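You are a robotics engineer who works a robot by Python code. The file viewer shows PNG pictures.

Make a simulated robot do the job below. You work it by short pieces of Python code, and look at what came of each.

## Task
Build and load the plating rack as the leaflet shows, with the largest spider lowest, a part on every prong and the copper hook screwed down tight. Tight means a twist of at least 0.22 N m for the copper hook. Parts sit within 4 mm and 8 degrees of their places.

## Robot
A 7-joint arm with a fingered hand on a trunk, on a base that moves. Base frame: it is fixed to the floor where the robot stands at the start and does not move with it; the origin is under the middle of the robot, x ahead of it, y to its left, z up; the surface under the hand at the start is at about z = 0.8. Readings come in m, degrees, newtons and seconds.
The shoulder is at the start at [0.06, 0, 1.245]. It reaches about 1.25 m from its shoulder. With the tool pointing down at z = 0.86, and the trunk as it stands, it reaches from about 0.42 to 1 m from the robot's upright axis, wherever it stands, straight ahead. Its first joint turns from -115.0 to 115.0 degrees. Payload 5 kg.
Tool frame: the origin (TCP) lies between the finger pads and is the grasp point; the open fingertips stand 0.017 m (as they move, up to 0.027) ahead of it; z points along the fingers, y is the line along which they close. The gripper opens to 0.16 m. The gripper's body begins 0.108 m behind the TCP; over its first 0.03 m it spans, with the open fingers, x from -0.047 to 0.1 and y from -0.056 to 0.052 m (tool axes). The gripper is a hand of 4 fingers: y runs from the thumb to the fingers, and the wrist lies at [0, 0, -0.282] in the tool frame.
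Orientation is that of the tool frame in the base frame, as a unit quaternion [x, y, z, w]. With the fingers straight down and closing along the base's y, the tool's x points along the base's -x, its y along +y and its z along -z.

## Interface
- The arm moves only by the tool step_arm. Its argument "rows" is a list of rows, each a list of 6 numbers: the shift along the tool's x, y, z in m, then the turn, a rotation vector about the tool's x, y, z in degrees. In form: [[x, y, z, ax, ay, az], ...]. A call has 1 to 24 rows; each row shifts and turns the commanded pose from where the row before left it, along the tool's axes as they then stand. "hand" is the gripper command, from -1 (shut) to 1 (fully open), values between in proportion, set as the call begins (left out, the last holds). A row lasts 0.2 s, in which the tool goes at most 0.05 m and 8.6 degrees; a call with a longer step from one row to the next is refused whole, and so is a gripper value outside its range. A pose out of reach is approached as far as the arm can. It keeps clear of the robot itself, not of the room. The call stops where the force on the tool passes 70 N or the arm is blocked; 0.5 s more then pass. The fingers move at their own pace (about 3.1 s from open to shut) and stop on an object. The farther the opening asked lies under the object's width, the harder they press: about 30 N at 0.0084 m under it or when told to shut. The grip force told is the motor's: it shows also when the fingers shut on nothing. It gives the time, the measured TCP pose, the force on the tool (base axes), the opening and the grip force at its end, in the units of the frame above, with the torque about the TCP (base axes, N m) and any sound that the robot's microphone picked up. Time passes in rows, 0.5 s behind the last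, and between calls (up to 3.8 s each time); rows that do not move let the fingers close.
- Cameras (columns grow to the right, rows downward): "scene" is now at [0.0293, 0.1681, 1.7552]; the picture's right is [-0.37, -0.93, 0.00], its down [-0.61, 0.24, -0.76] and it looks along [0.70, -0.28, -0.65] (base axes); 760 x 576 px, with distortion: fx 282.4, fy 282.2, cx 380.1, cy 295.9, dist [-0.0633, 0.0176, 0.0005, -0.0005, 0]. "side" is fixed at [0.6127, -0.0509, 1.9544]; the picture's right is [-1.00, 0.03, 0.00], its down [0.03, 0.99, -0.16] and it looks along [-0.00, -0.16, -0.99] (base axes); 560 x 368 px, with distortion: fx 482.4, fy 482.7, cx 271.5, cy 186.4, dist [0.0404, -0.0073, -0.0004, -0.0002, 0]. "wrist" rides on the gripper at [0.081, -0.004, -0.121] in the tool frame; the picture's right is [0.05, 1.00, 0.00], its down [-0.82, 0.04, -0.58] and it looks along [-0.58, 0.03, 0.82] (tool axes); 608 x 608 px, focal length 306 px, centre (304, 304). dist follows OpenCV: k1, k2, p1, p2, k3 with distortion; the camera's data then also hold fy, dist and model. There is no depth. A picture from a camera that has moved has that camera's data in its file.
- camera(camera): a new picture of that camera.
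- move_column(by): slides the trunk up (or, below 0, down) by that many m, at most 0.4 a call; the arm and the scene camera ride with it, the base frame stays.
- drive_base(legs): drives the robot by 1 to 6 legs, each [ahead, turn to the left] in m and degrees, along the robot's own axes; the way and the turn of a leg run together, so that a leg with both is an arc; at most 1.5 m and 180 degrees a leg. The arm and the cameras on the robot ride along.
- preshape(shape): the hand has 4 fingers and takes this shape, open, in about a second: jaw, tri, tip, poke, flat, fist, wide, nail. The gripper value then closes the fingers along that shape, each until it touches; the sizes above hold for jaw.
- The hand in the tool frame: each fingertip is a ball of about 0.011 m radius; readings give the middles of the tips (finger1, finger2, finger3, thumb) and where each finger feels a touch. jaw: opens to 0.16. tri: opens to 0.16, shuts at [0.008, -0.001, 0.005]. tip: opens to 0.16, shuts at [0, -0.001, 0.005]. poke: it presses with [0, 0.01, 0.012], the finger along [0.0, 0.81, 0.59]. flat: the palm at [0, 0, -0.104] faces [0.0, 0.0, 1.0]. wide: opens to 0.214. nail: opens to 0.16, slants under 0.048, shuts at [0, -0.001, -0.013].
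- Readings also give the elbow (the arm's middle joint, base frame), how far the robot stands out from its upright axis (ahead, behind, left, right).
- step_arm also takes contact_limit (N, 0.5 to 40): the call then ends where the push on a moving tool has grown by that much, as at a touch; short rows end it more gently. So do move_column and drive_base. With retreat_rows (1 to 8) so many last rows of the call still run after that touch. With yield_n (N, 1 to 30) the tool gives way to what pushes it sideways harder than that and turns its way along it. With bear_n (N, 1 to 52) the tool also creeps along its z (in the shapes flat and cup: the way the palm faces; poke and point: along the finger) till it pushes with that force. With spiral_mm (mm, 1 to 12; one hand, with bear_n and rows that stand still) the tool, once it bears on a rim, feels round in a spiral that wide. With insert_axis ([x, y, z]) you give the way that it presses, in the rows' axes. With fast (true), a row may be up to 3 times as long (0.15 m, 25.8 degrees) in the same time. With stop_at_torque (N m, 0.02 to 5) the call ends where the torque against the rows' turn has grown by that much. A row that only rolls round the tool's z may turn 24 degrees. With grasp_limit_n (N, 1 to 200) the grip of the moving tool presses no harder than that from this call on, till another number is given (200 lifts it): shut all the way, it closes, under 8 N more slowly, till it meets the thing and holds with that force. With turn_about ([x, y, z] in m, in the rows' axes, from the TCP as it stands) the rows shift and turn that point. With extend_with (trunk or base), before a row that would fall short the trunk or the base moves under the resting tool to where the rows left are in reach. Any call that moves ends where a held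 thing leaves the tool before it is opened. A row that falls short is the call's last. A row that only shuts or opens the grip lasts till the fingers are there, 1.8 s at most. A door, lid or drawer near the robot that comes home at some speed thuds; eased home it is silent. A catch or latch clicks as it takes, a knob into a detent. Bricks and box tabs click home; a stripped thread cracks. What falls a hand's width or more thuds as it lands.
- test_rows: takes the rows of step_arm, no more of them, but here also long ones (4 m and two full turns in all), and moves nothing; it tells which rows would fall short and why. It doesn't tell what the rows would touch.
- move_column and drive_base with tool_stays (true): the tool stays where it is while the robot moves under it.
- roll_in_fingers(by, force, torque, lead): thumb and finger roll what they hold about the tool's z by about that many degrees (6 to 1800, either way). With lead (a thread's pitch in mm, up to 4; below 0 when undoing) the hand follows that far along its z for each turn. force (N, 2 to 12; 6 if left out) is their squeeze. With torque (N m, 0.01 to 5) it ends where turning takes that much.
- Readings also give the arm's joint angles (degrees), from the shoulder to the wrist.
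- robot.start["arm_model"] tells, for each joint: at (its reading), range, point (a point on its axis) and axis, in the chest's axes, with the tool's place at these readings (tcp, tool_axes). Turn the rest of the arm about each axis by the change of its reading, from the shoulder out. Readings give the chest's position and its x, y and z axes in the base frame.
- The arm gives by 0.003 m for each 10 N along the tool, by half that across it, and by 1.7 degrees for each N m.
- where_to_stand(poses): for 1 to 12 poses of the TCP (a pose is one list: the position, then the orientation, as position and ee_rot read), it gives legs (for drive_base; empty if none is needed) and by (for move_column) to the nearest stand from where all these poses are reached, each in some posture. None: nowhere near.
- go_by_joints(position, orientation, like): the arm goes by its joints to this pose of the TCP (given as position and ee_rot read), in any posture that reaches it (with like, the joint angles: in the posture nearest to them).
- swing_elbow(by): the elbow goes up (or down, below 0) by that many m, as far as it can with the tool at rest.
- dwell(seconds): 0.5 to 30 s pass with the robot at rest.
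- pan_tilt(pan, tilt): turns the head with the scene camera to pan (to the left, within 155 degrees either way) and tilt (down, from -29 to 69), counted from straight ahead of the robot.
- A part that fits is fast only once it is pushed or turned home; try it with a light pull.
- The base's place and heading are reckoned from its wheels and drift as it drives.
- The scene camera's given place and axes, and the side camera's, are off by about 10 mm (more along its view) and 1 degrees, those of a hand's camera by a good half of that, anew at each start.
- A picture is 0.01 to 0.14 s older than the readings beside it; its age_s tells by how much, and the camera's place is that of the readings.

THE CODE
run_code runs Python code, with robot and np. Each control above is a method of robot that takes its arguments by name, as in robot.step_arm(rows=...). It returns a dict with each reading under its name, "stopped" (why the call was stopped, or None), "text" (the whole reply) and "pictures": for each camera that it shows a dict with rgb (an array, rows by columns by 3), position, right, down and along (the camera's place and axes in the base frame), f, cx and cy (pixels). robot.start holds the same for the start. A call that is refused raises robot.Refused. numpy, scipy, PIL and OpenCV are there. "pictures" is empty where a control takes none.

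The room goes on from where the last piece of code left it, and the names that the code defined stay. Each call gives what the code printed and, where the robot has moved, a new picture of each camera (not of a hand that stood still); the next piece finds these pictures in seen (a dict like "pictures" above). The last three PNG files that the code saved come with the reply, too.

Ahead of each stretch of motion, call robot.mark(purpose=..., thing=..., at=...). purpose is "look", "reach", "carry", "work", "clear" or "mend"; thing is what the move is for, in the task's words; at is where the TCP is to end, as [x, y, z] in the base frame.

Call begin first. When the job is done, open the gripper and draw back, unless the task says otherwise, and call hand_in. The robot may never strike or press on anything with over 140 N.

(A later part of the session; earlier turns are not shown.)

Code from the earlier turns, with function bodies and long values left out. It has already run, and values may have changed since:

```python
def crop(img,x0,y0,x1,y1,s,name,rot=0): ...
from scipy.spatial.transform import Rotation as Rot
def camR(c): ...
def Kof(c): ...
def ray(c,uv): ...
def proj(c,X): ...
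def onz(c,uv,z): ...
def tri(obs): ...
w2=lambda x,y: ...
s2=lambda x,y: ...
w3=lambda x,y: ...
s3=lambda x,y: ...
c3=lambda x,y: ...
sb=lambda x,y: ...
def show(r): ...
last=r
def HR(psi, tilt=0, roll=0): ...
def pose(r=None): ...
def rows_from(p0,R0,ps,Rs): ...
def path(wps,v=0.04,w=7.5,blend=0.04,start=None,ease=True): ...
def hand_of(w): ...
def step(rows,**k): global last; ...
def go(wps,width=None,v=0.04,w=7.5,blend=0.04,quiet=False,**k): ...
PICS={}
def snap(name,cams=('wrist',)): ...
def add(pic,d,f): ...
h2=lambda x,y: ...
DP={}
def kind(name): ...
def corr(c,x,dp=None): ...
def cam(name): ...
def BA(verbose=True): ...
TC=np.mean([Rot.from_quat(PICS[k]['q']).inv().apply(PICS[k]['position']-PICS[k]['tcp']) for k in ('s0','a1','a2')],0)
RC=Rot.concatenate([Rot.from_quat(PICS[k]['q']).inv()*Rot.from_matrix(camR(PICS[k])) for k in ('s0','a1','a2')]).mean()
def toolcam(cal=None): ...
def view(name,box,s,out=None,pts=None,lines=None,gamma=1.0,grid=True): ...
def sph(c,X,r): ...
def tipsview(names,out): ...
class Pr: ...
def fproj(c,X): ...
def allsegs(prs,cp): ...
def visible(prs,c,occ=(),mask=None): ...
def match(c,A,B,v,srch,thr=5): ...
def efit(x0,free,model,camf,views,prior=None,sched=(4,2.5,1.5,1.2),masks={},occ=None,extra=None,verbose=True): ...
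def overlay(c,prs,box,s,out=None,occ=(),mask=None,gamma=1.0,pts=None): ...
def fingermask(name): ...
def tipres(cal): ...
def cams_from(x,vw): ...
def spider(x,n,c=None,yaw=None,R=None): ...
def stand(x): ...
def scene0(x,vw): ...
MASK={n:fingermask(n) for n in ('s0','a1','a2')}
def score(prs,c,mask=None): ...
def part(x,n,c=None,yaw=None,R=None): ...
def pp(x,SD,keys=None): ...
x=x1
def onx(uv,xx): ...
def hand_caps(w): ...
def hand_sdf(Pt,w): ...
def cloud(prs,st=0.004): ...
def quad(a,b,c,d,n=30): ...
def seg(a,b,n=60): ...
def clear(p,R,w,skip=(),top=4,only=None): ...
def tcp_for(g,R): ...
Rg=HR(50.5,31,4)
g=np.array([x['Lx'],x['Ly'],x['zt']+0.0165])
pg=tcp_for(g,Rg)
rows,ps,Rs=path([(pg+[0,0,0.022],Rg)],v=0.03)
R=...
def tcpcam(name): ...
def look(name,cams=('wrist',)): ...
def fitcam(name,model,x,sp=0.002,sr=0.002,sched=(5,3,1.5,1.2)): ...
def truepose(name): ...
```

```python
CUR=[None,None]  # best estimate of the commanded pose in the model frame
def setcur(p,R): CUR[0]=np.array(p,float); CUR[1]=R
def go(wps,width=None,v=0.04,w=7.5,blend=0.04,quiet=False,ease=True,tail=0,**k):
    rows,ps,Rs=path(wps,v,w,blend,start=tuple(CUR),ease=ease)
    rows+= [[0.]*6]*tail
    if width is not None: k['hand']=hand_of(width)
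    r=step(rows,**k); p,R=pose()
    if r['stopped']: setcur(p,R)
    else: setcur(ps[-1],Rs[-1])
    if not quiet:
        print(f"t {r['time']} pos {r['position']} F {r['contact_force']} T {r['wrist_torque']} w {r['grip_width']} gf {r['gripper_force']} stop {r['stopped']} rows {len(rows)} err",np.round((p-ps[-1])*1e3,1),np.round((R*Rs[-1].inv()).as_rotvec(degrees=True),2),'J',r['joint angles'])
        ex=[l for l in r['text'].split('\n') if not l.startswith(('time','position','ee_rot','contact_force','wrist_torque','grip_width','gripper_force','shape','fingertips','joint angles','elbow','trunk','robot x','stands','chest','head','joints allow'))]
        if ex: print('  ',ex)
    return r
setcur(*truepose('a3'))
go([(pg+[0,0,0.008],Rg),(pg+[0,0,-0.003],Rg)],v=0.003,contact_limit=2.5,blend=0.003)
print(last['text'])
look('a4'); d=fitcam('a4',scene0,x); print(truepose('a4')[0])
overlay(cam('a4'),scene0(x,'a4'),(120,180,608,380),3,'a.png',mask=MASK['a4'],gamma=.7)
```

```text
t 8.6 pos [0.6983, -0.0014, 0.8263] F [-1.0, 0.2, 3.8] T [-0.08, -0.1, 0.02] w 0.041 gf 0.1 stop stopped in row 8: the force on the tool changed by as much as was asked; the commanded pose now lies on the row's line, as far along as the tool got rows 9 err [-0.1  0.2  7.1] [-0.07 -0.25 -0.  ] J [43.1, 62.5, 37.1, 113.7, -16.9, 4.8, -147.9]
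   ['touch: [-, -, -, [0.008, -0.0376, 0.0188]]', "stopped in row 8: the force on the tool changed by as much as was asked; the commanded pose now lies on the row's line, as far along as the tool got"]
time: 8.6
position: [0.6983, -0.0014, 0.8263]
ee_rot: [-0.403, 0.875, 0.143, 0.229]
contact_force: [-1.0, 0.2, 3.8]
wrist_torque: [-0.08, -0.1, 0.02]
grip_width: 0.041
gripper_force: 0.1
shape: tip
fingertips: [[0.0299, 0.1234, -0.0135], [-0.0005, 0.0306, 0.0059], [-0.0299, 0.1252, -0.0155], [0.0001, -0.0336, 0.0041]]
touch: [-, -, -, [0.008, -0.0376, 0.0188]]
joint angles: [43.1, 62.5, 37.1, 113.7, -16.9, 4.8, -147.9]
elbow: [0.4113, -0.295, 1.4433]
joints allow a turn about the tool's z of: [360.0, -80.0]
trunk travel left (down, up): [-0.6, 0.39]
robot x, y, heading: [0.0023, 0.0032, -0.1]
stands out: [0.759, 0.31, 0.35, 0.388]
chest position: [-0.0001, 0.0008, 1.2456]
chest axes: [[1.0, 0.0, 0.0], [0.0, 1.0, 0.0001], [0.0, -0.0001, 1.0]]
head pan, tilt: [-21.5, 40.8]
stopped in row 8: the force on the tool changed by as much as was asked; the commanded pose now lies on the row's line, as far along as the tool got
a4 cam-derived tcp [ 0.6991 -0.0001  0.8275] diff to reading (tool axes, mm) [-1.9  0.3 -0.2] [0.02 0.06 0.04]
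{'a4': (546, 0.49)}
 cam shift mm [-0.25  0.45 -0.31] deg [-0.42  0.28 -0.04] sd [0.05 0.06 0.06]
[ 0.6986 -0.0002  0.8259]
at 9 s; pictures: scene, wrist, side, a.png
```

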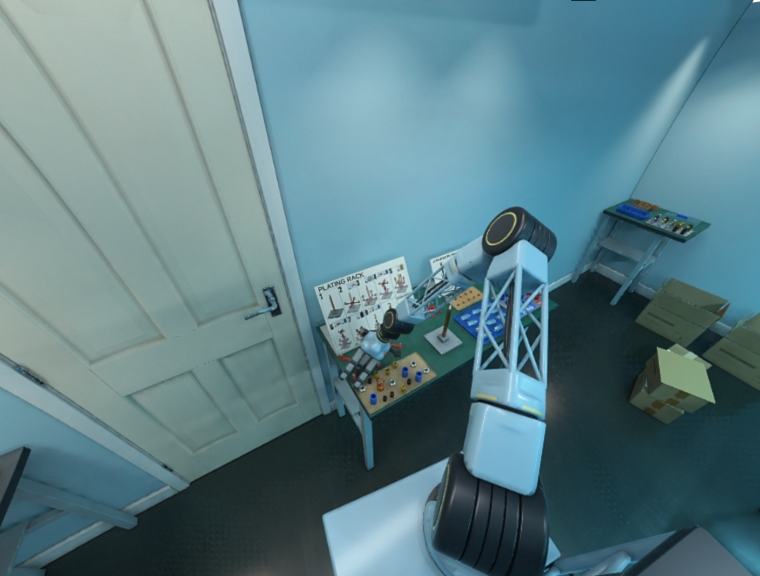

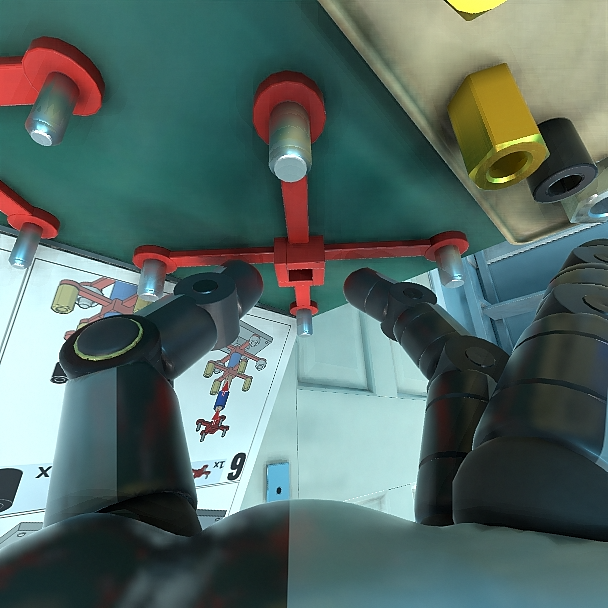

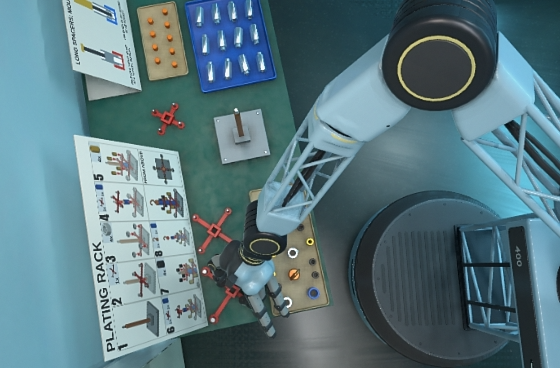

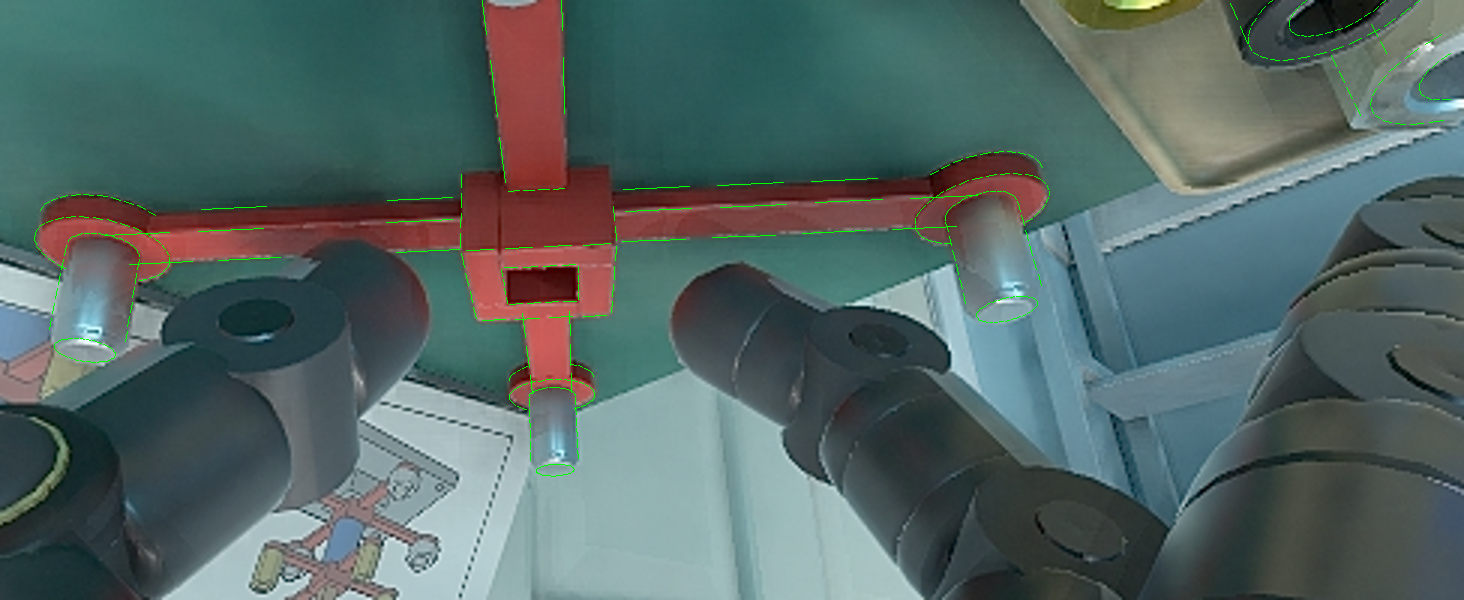

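```python
def Lonly(x,vw): return spider(x,'L')
DP.pop('a4'); d=fitcam('a4',Lonly,x,sr=0.001); p,R=truepose('a4'); print(p,(R*Rg.inv()).as_rotvec(degrees=True))
setcur(p,R)
R2=HR(50.5,31,2.6); t=tcp_for(g,R2); t[2]=p[2]-0.0002
print(t,clear(t,R2,0.04,top=3))
go([(t,R2)],v=0.003,w=1)
go([(t,R2)],width=0.0,grasp_limit_n=10,tail=1)
print(last['fingertips'])
look('a5')
view('a5',(180,200,428,340),6,'a.png',gamma=.7)
```

```text
{'a4': (436, 0.3)}
 cam shift mm [-1.24 -0.98 -1.4 ] deg [ 0.05 -0.04 -0.02] sd [0.06 0.05 0.11]
[ 0.698  -0.001   0.8262] [-0.0694 -0.2553 -0.0592]
[ 0.6983 -0.0015  0.826 ] [(3.4, 'L', 'thumb2'), (3.7, 'nut4', 'spare+12'), (9.7, 'rim', 'spare+12')]
t 9.5 pos [0.6984, -0.0015, 0.8273] F [0.4, 0.3, 0.1] T [0.02, 0.0, -0.03] w 0.0413 gf 0.1 stop None rows 2 err [0.1 0.  1.3] [-0.05  0.14  0.08] J [42.3, 61.9, 36.3, 114.2, -17.1, 3.4, -147.7]
t 11.6 pos [0.6988, -0.0016, 0.828] F [0.0, 0.9, 3.1] T [0.05, 0.0, 0.02] w 0.017 gf 4.9 stop None rows 2 err [ 0.5 -0.1  2. ] [0.1  0.08 0.09] J [42.4, 61.8, 36.5, 114.2, -17.1, 3.5, -147.7]
   ['mean force: [-0.23, 0.36, 0.83]', 'touch: [-, [0.0037, 0.0117, 0.0117], -, [0.0053, -0.0131, 0.0098]]']
[[0.0305, 0.1149, -0.0074], [0.0007, 0.0167, 0.0062], [-0.0299, 0.1129, -0.0045], [-0.0003, -0.0196, 0.003]]
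a5 cam-derived tcp [ 0.7    -0.0017  0.8271] diff to reading (tool axes, mm) [-0.2 -1.   1.1] [0.04 0.06 0.19]
at 12 s; pictures: scene, wrist, side, a.png
```

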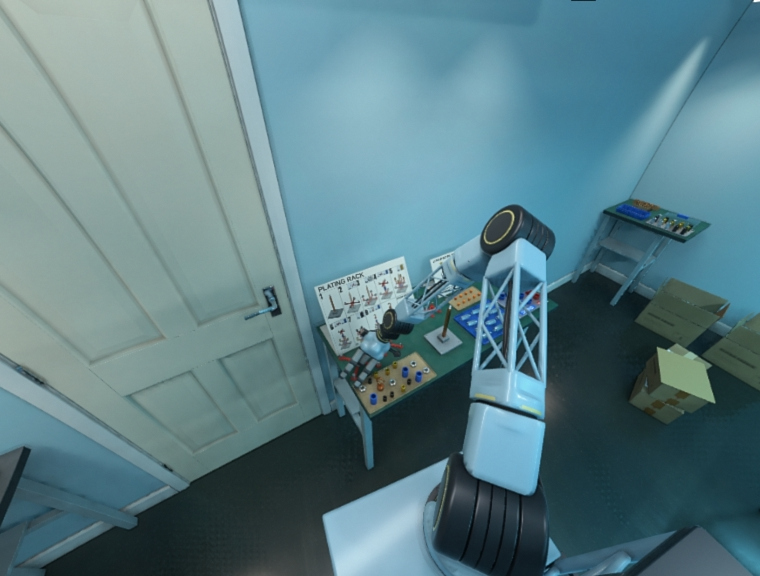

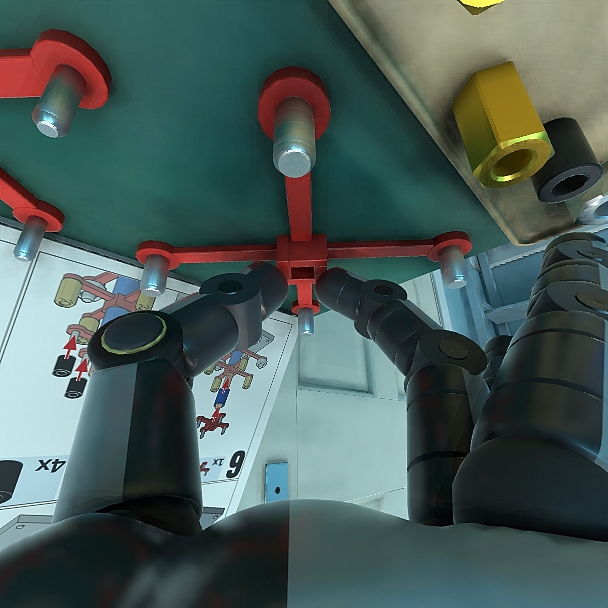

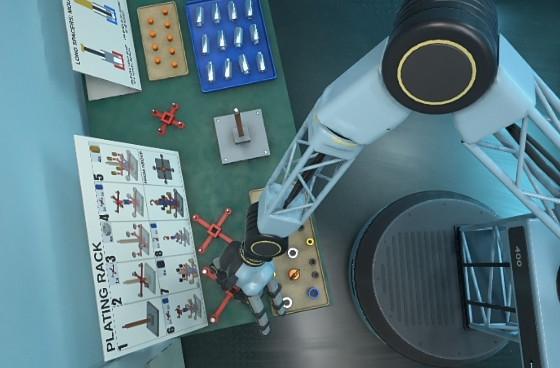

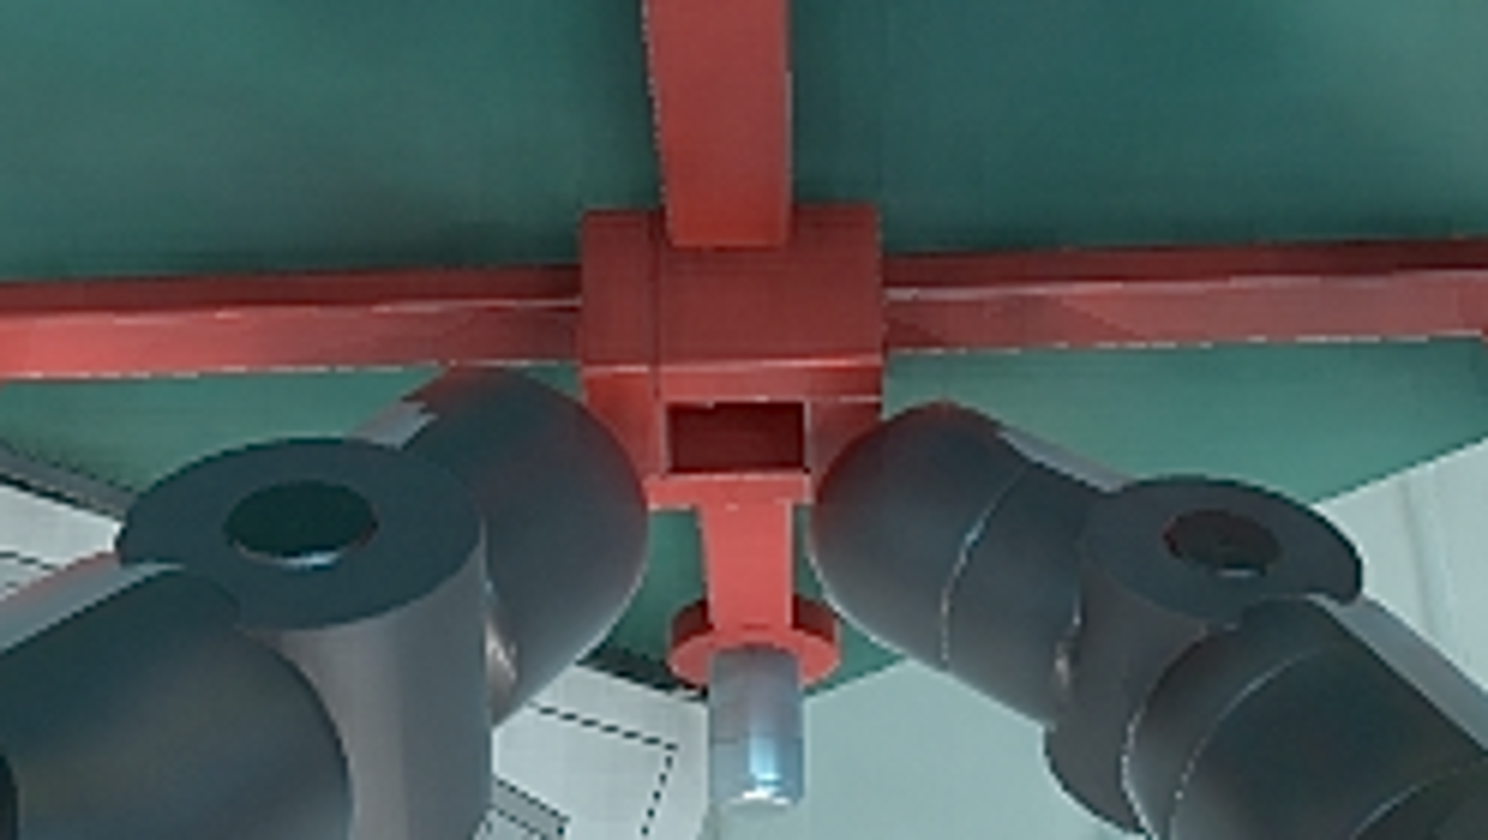

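```python
def hand_caps(w):
    fy=w/2+0.010; ty=-(w/2+0.012); al=np.radians(np.interp(w,[0,.05,.1,.16],[53,39,22,-10])); at=np.radians(np.interp(w,[0,.05,.1,.16],[34,20,7,-12]))
    F=[(0,.029,-.104),(0,np.interp(w,[0,.05,.1],[.052,.062,.066]),np.interp(w,[0,.05,.1],[-.049,-.055,-.059])),(0,fy+.027*np.sin(al),.006-.027*np.cos(al)),(0,fy,.006)]
    T=[(0,-.031,-.105),(0,np.interp(w,[0,.05,.1],[-.055,-.065,-.072]),np.interp(w,[0,.05,.1],[-.051,-.058,-.063])),(0,ty-.025*np.sin(at),.004-.025*np.cos(at)),(0,ty,.004)]
    o=[]; ch=[('fin',F,(.014,.012,.0095)),('thumb',T,(.017,.014,.0115))]
    for s in(1,-1):
        ch.append((f'spare{s:+d}',[(s*.03,.029,-.104),(s*.03,.0765,-.0635),(s*.03,.102,-.031),(s*.03,.124,-.0145)],(.014,.012,.011)))
        ch.append((f'spareC{s:+d}',[(s*.03,.029,-.104),(s*.03,.072,-.059),(s*.03,.095,-.025),(s*.03,.112,-.004)],(.014,.012,.012)))
    for nm,c,rs in ch:
        for i in range(3): o.append((f'{nm}{i}',np.array(c[i]),np.array(c[i+1]),rs[i]))
    o.append(('tnail',np.array([-.007,ty-.003,.0155]),np.array([.007,ty-.003,.0155]),.0015)); o.append(('fnail',np.array([-.005,fy,.016]),np.array([.005,fy,.016]),.0015))
    o.append(('arm',np.array([0,0,-.19]),np.array([0,0,-.30]),.045))
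    return o
def chk(wps,w,skip=(),v=0.01,n=3,only=None):
    rows,ps,Rs=path(wps,v,3,start=tuple(CUR)); best={}
    for i,(p,R) in enumerate(zip(ps,Rs)):
        for d,k,nm in clear(p,R,w,skip,top=4,only=only):
            if k not in best or d<best[k][0]: best[k]=(d,k,nm,f'{i+1}/{len(ps)}')
    print('clear',sorted(best.values())[:n])
d=fitcam('a5',lambda x,v:sum([part(x,n) for n in ('br4','bk4')],[])+spider(x,'M'),x,sr=0.001); print(truepose('a5')[0])
d2,SD=efit(d,dict(Lx=.003,Ly=.003,La=3),Lonly,cams_from,['a5'],masks=MASK); pp(d2,SD); print(x['Lx'],x['Ly'],x['La'])
x.update({k:d2[k] for k in SD})
Rg=HR(x['La']-45,0,1.0); g=np.array([x['Lx'],x['Ly'],x['zt']+0.012]); pg=tcp_for(g,Rg); print(pg,clear(pg,Rg,0.046))
wps=[(CUR[0]+[0,0,0.012],HR(48,24,3)),(pg+[0,0,0.018],Rg)]
chk(wps,0.046,n=5)
print(robot.test_rows(rows=path(wps,start=tuple(CUR))[0])['text'])
overlay(cam('a5'),scene0(x,'a5'),(0,20,608,340),2.5,'a.png',mask=MASK['a5'])
```

```text
{'a5': (318, 0.29)}
 cam shift mm [-0.89  0.11 -0.16] deg [ 0.05 -0.08  0.07] sd [0.05 0.08 0.05]
[ 0.699  -0.0014  0.8272]
{'a5': (438, 0.32)}
Lx 700.68±0.02; Ly -0.09±0.02; La 54.61±0.02
0.7006009729253273 -4.1017238903818566e-05 54.637832498873
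[0.7005 0.0008 0.8184] [(5.0, 'L', 'thumb2'), (47.3, 'M', 'thumb1'), (51.4, 'rim', 'spareC+12'), (52.8, 'leaflet', 'spareC-12')]
clear [(2.6, 'L', 'tnail', '1/19'), (3.0, 'nut4', 'spareC+12', '1/19'), (5.6, 'rim', 'spareC+12', '1/19'), (18.4, 'bk4', 'spareC+11', '1/19'), (50.3, 'leaflet', 'tnail', '8/19')]
every row is in reach
fingertips at the last pose, as now bent (base frame): [[0.652, 0.109, 0.847], [0.698, 0.017, 0.832], [0.711, 0.118, 0.844], [0.704, -0.018, 0.834]]
at 12 s; pictures: scene, wrist, side, a.png
```

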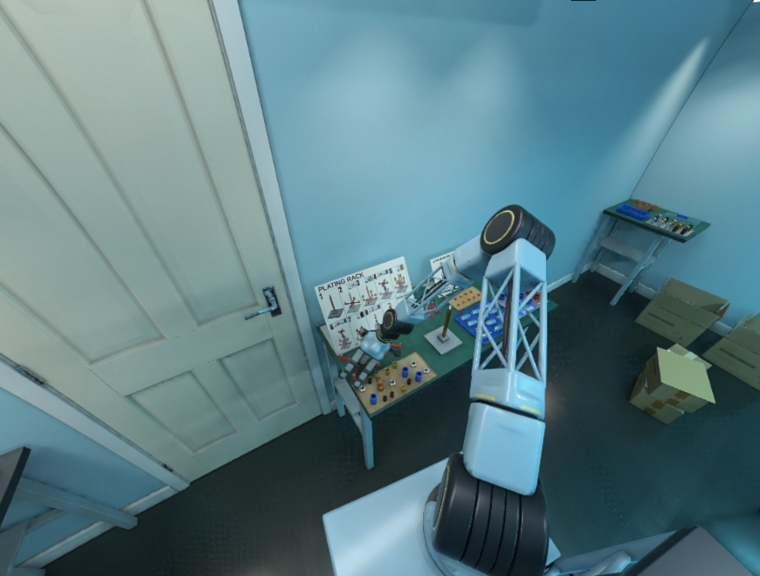

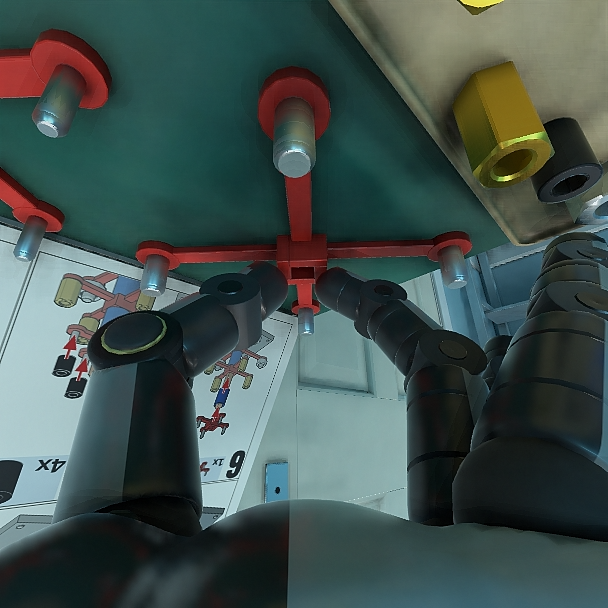

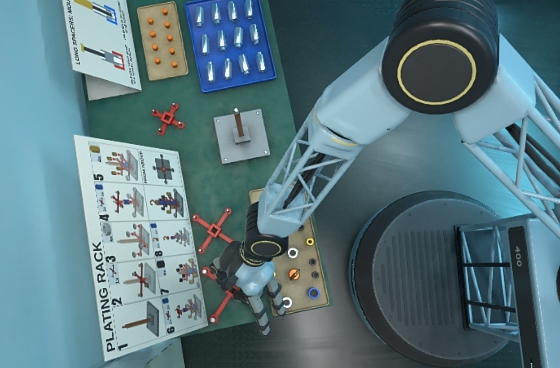

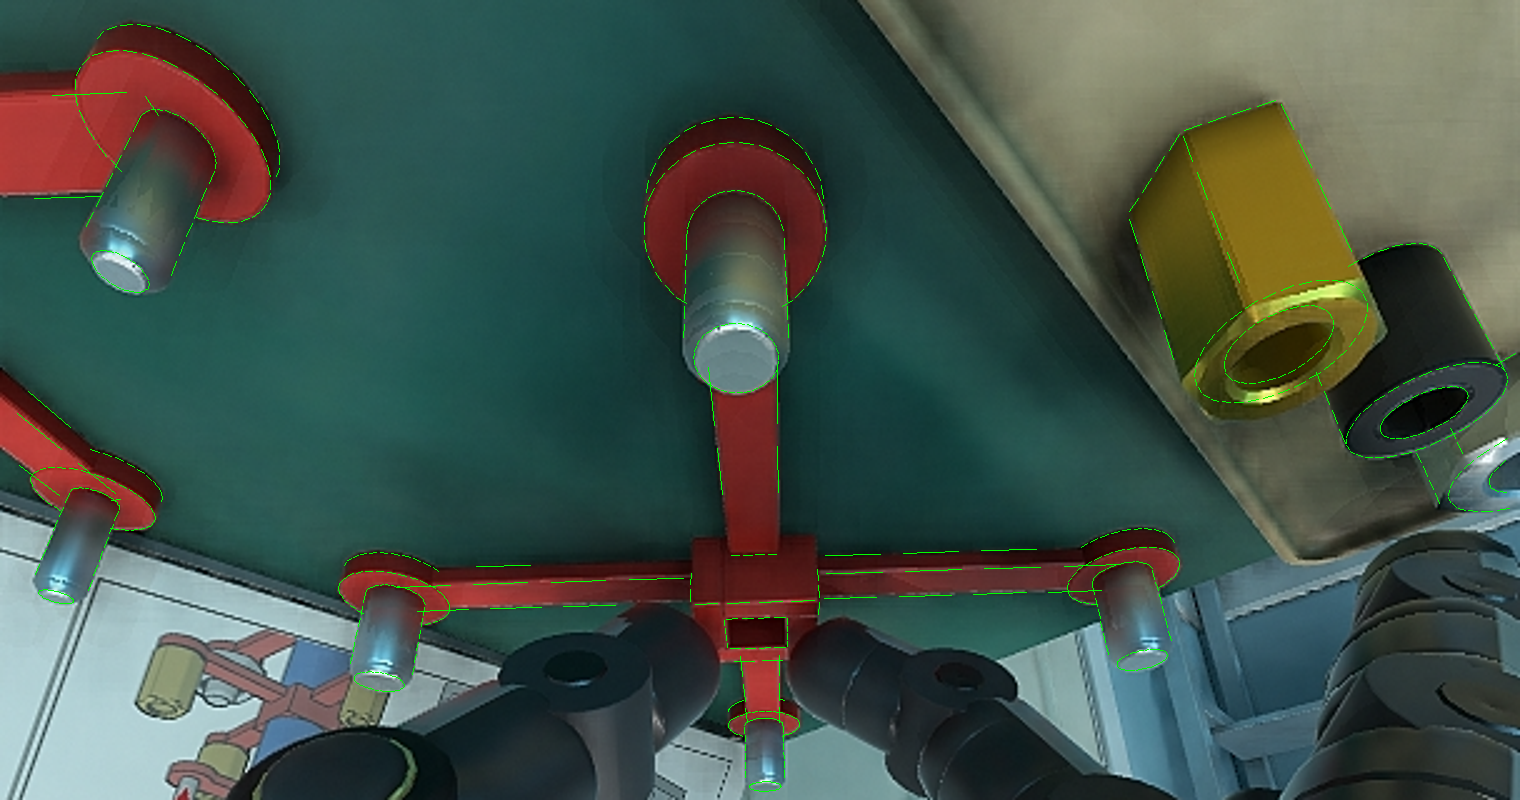

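```python
robot.mark(purpose='mend',thing='largest spider',at=[float(v) for v in pg])
go([tuple(CUR)],width=0.047)
go(wps,v=0.02,w=7)
def loc(name,model=None,**k):
    """picture + localise the hand in the scene model"""
    look(name); d=fitcam(name,model or scene0,x,**{'sr':0.0015,**k}); p,R=truepose(name); print(' true',p,'vs CUR',np.round((p-CUR[0])*1e3,1),np.round((R*CUR[1].inv()).as_rotvec(degrees=True),2)); return p,R
p,R=loc('a6')
overlay(cam('a6'),scene0(x,'a6'),(0,20,608,400),2.5,'a.png',mask=MASK['a6'])
```

```text
t 12.9 pos [0.7, -0.0012, 0.8272] F [0.0, -1.0, 0.5] T [0.01, -0.03, -0.03] w 0.0472 gf 0.1 stop None rows 1 err [1.7 0.3 1.2] [-0.    0.04  0.06] J [42.4, 61.9, 36.4, 114.2, -17.1, 3.5, -147.7]
   ['mean force: [0.17, 0.07, 1.04]']
t 15.2 pos [0.7013, 0.0009, 0.836] F [-0.3, -0.5, 0.8] T [0.01, 0.02, 0.03] w 0.0473 gf 0.0 stop None rows 9 err [ 0.8  0.1 -0.4] [-0.09  0.14  0.14] J [-0.7, 51.5, -1.4, 104.8, 5.2, 24.1, -104.7]
a6 cam-derived tcp [ 0.7027 -0.0004  0.8361] diff to reading (tool axes, mm) [-1.1 -1.5 -0.1] [-0.02 -0.05  0.08]
{'a6': (723, 0.3)}
 cam shift mm [-1.53  1.25  0.13] deg [-0.03 -0.08 -0.04] sd [0.1  0.09 0.06]
 true [0.7013 0.0007 0.8363] vs CUR [ 0.8 -0.1 -0.1] [-0.1   0.02  0.02]
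at 15 s; pictures: scene, wrist, side, a.png
```

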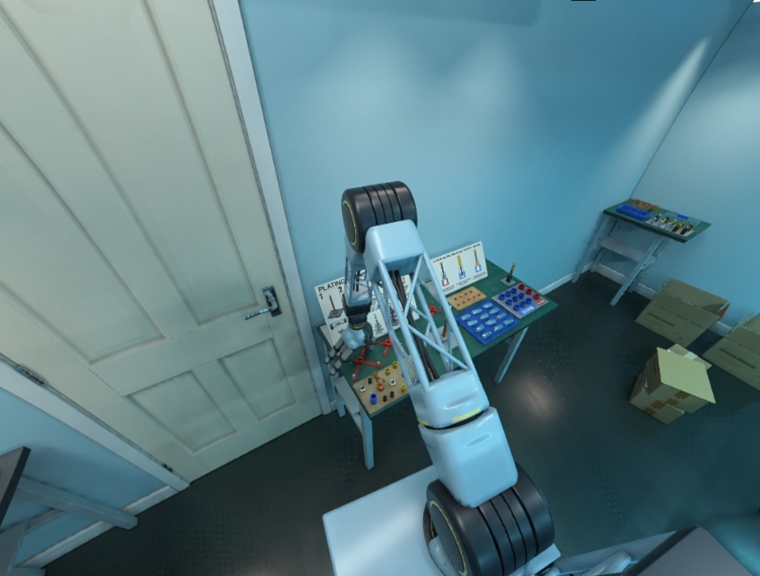

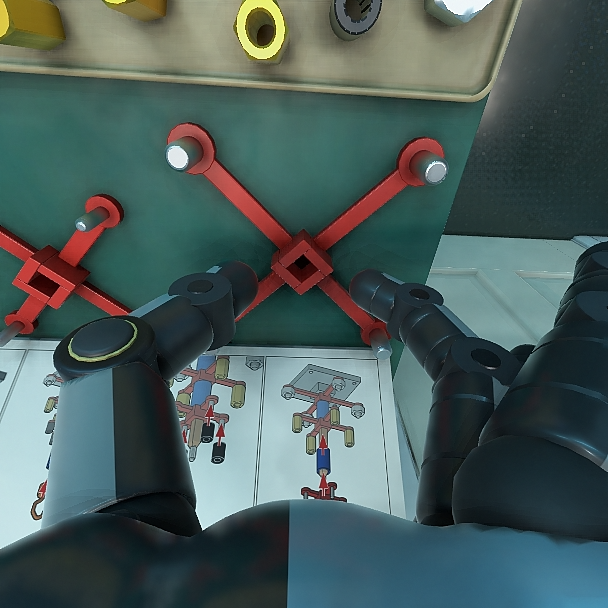

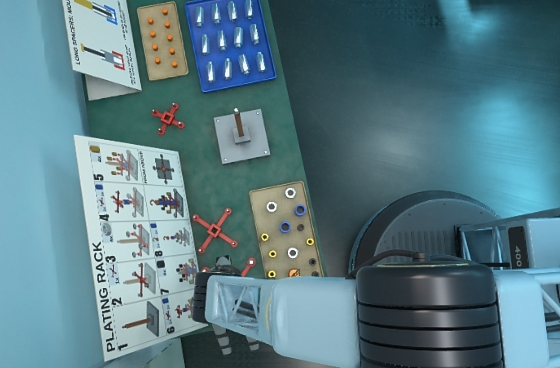

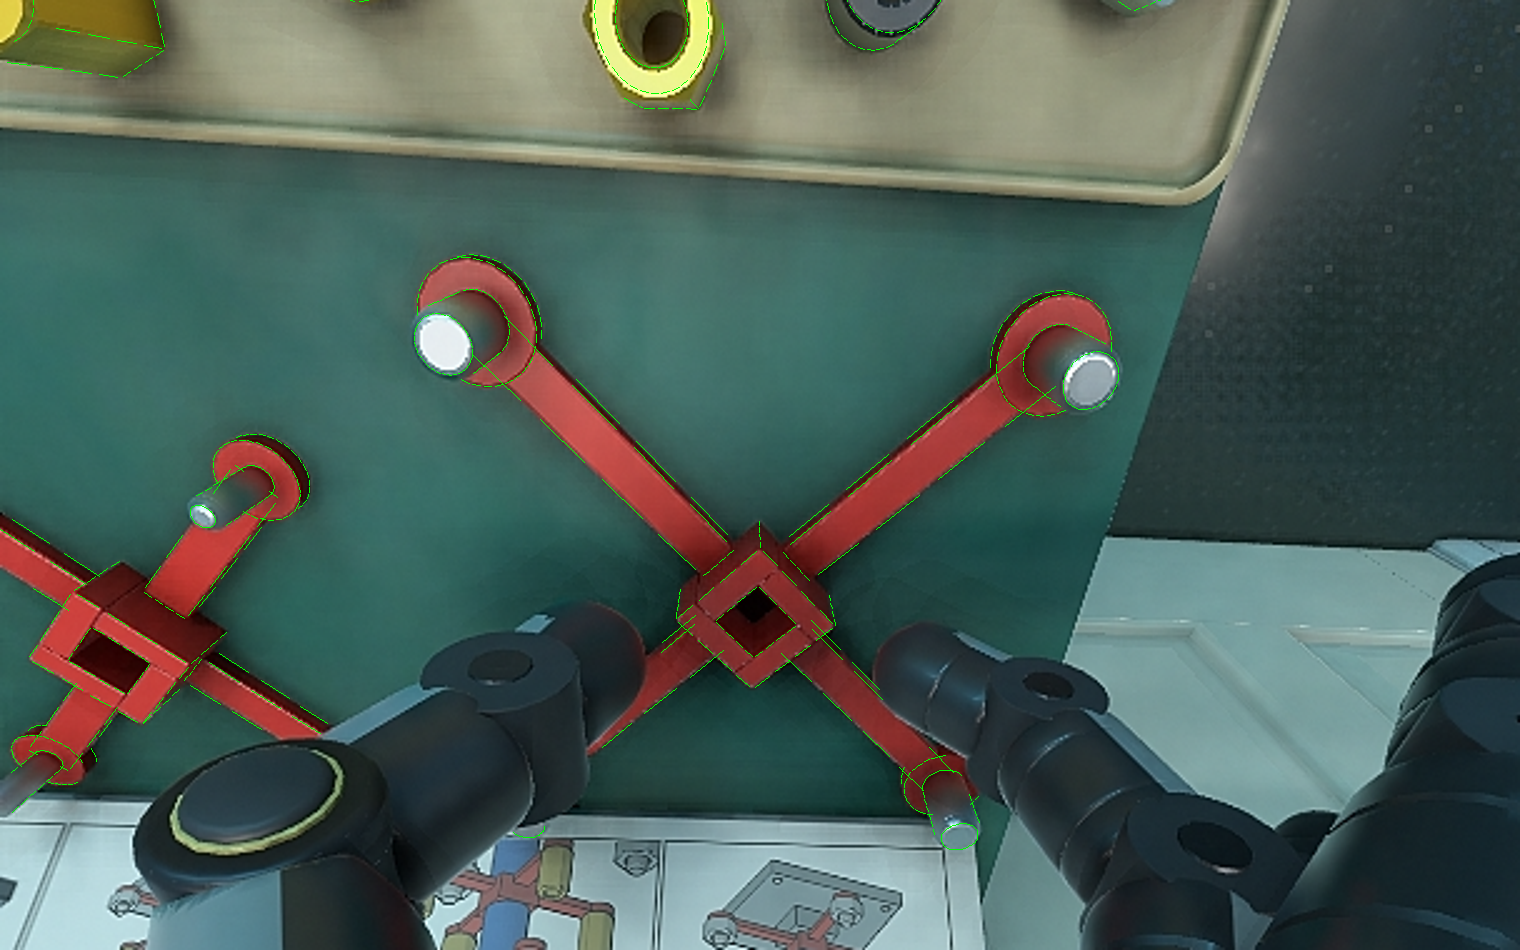

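```python
setcur(p,R)
go([(pg+[0,0,0.006],Rg),(pg+[0,0,-0.003],Rg)],v=0.003,contact_limit=2.0,blend=0.003)
print(last['fingertips'])
```

```text
t 17.6 pos [0.6998, 0.0027, 0.8188] F [-0.3, 0.5, 1.0] T [-0.04, -0.03, 0.01] w 0.0474 gf 0.1 stop stopped in row 9: the force on the tool changed by as much as was asked; the commanded pose now lies on the row's line, as far along as the tool got rows 9 err [-0.7  1.9  3.4] [-0.09  0.14  0.26] J [-0.7, 53.1, -1.2, 104.5, 5.0, 22.7, -104.4]
   ['touch: [-, -, -, [-0.0018, -0.0396, 0.0184]]', "stopped in row 9: the force on the tool changed by as much as was asked; the commanded pose now lies on the row's line, as far along as the tool got"]
[[0.0296, 0.1252, -0.0148], [-0.0006, 0.0341, 0.006], [-0.0302, 0.1232, -0.0123], [0.0001, -0.0358, 0.0042]]
at 18 s; pictures: scene, wrist, side
```

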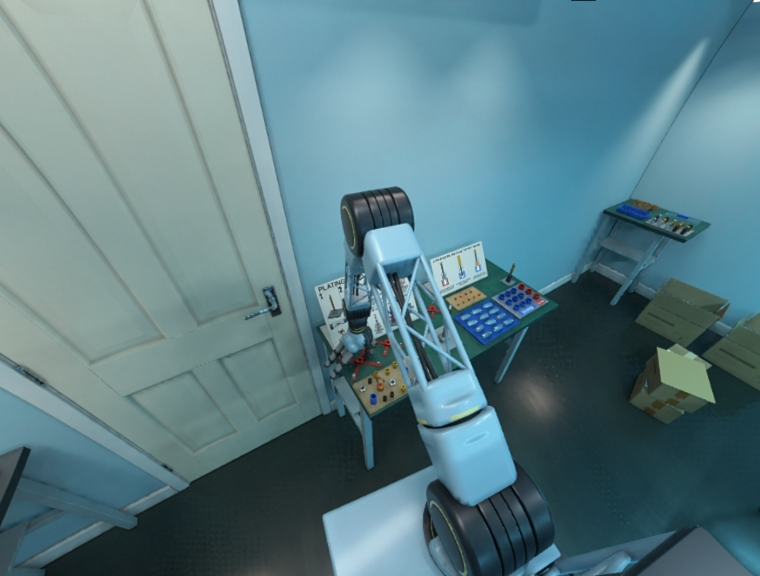

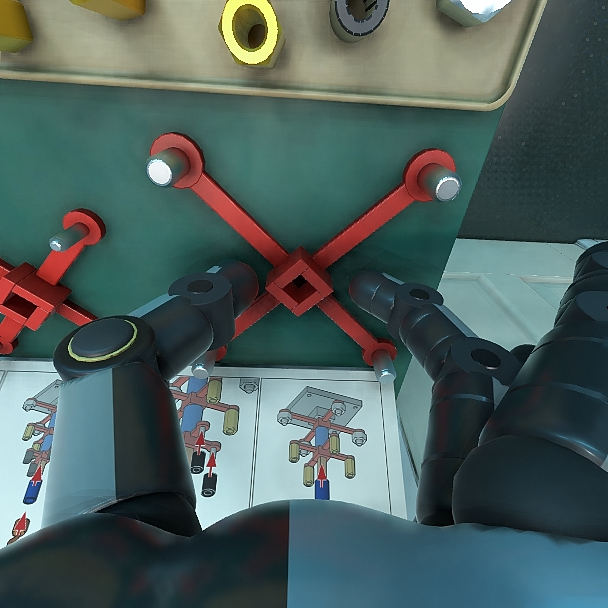

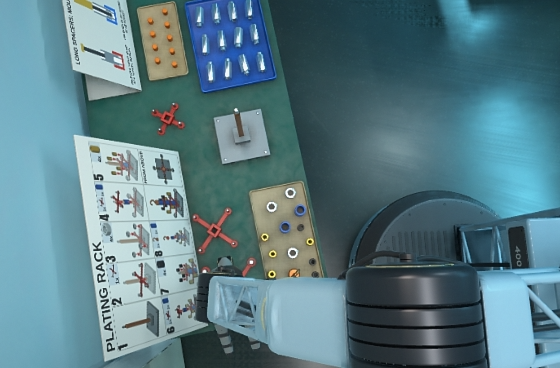

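```python
p,R=loc('a7'); setcur(p,R)
print('hub in tool',R.inv().apply(g-p))
t=pg.copy(); t[2]=p[2]+0.0002
go([(t,Rg)],v=0.003,width=0.042)
go([tuple(CUR)],width=0.0,grasp_limit_n=10,tail=1)
print(last['fingertips'])
look('a8')
view('a8',(180,200,428,340),6,'a.png',gamma=.7)
```

```text
a7 cam-derived tcp [0.7001 0.0014 0.8178] diff to reading (tool axes, mm) [-0.1 -1.4  1. ] [-0.04 -0.06  0.1 ]
{'a7': (670, 0.29)}
 cam shift mm [-1.51  1.26  0.63] deg [-0.27 -0.12 -0.08] sd [0.08 0.07 0.06]
 true [0.6989 0.0019 0.8185] vs CUR [-0.9 -0.8 -0.3] [-0.22 -0.17 -0.18]
hub in tool [-0.0014 -0.0023  0.0051]
t 18.3 pos [0.7012, 0.0006, 0.8183] F [0.1, 0.4, -1.4] T [0.01, 0.02, 0.04] w 0.0391 gf 0.0 stop None rows 1 err [ 0.7 -0.2 -0.4] [ 0.51 -0.15 -0.21] J [0.0, 53.2, -0.8, 104.4, 5.2, 22.6, -104.6]
   ['touch: [-, [0.0004, 0.0161, 0.0043], -, [0.0011, -0.0193, 0.003]]']
t 19.6 pos [0.7015, 0.0004, 0.8183] F [0.7, -1.0, -0.5] T [0.03, 0.02, -0.02] w 0.0339 gf 10.0 stop None rows 2 err [ 1.  -0.4 -0.4] [ 0.39 -0.16 -0.21] J [0.0, 53.2, -0.8, 104.4, 5.2, 22.6, -104.6]
   ['mean force: [0.31, -0.17, 0.26]', 'touch: [-, [0.0025, 0.0171, 0.0061], -, [0.0018, -0.0188, 0.0044]]']
[[0.0297, 0.1001, 0.0009], [-0.0001, 0.0237, 0.0046], [-0.03, 0.1073, -0.0005], [0.0004, -0.0292, 0.0037]]
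a8 cam-derived tcp [ 0.7028 -0.0006  0.8191] diff to reading (tool axes, mm) [-1.1 -1.2 -0.8] [0.07 0.01 0.17]
at 20 s; pictures: scene, wrist, side, a.png
```

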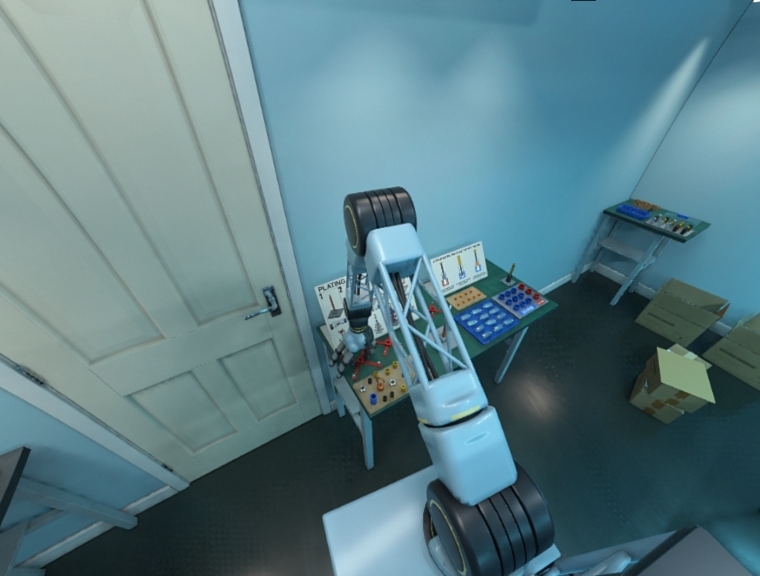

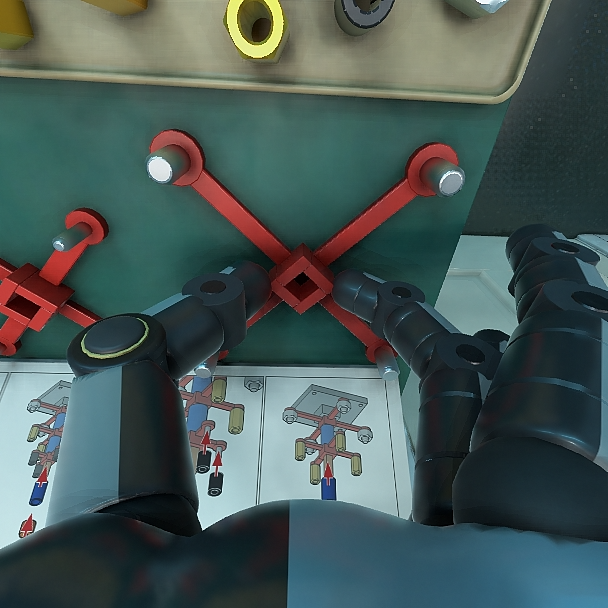

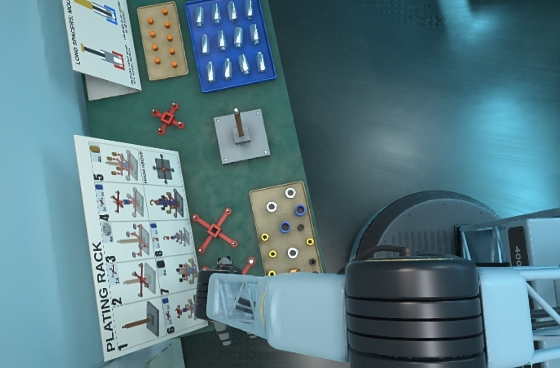

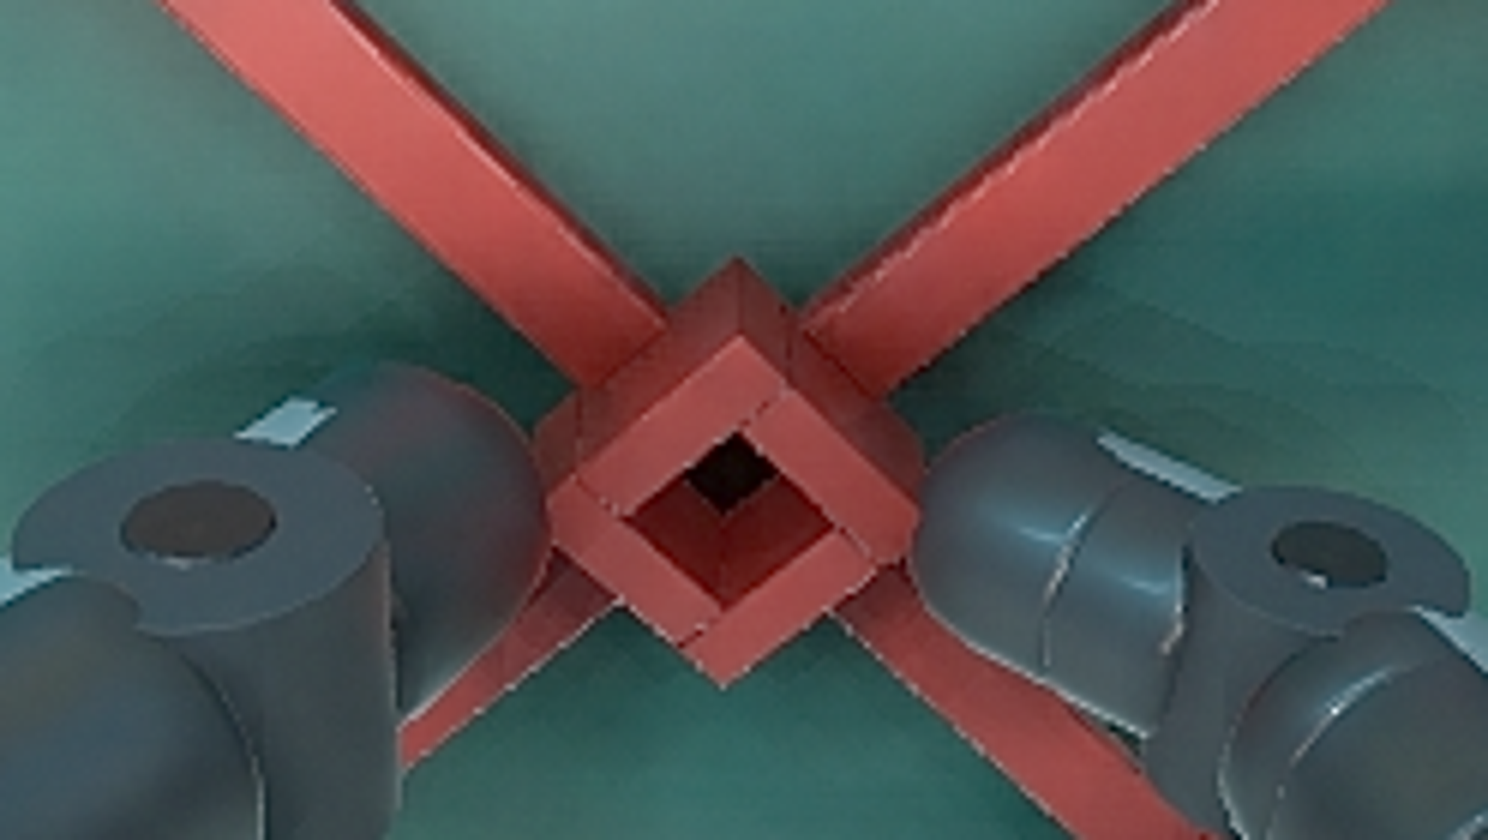

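```python
robot.mark(purpose='carry',thing='largest spider',at=[x['px'],x['py'],0.85])
go([(CUR[0]+[-0.002,-0.004,0.05],CUR[1])],v=0.015)
print(last['fingertips'])
look('a9')
def toolview(name):
    c=toolcam(); c['rgb']=PICS[name]['rgb']; return c
RD=HR(0).as_matrix()
def held_R(d): return Rot.from_rotvec([d['hrx'],d['hry'],0]).as_matrix()@RD.T
def heldmodel(kindn):
    def m(d,vw):
        c=np.array([d['hx'],d['hy'],d['hz']]); 
        return spider(d,kindn,c=c,yaw=d['ha'],R=held_R(d)) if kindn in 'LMS' else part(d,kindn,c=c,yaw=d['ha'],R=held_R(d))
    return m
def fitheld(name,kindn,init,sd=dict(hx=.003,hy=.003,hz=.002,ha=5,hrx=.05,hry=.1),sched=(5,3,1.5,1.2),mask=None):
    d=dict(x); d.update(init); tv=toolview(name)
    d,SD=efit(d,sd,heldmodel(kindn),lambda d,v:tv,[name],masks={name:MASK[name] if mask is None else mask},sched=sched)
    print(' held',np.round([d['hx']*1e3,d['hy']*1e3,d['hz']*1e3],2),'yaw',round(d['ha'],1),'tilt',np.round(np.degrees([d['hrx'],d['hry']]),2),'sd',{k:round(v*(1 if k=='ha' else 1e3),2) for k,v in SD.items()})
    return {k:d[k] for k in ('hx','hy','hz','ha','hrx','hry')}
H=fitheld('a9','L',dict(hx=0.0,hy=-0.001,hz=0.017,ha=45,hrx=-0.02,hry=0))
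overlay(toolview('a9'),heldmodel('L')({**x,**H},0),(100,100,560,420),3,'a.png',mask=MASK['a9'])
```

```text
t 21.0 pos [0.6979, -0.0051, 0.868] F [-0.8, 0.0, -1.4] T [0.01, 0.03, 0.03] w 0.0338 gf 10.2 stop None rows 5 err [-0.6 -1.9 -0.7] [ 0.51 -0.15 -0.21] J [0.5, 48.0, -0.7, 106.3, 4.4, 25.7, -104.2]
   ['touch: [-, [0.0014, 0.0168, 0.0048], -, [0.0008, -0.0185, 0.0043]]']
[[0.0303, 0.0954, 0.0051], [-0.0001, 0.0237, 0.0046], [-0.03, 0.0934, 0.0045], [0.0004, -0.0292, 0.0037]]
a9 cam-derived tcp [ 0.6994 -0.0048  0.866 ] diff to reading (tool axes, mm) [-1.5 -0.   2. ] [0.23 0.1  0.18]
{'a9': (365, 0.27)}
 held [ 0.51 -1.44 17.27] yaw 46.0 tilt [1.22 0.47] sd {'hx': np.float64(0.03), 'hy': np.float64(0.02), 'hz': np.float64(0.06), 'ha': np.float64(0.03), 'hrx': np.float64(1.66), 'hry': np.float64(0.99)}
at 21 s; pictures: scene, wrist, side, a.png
```

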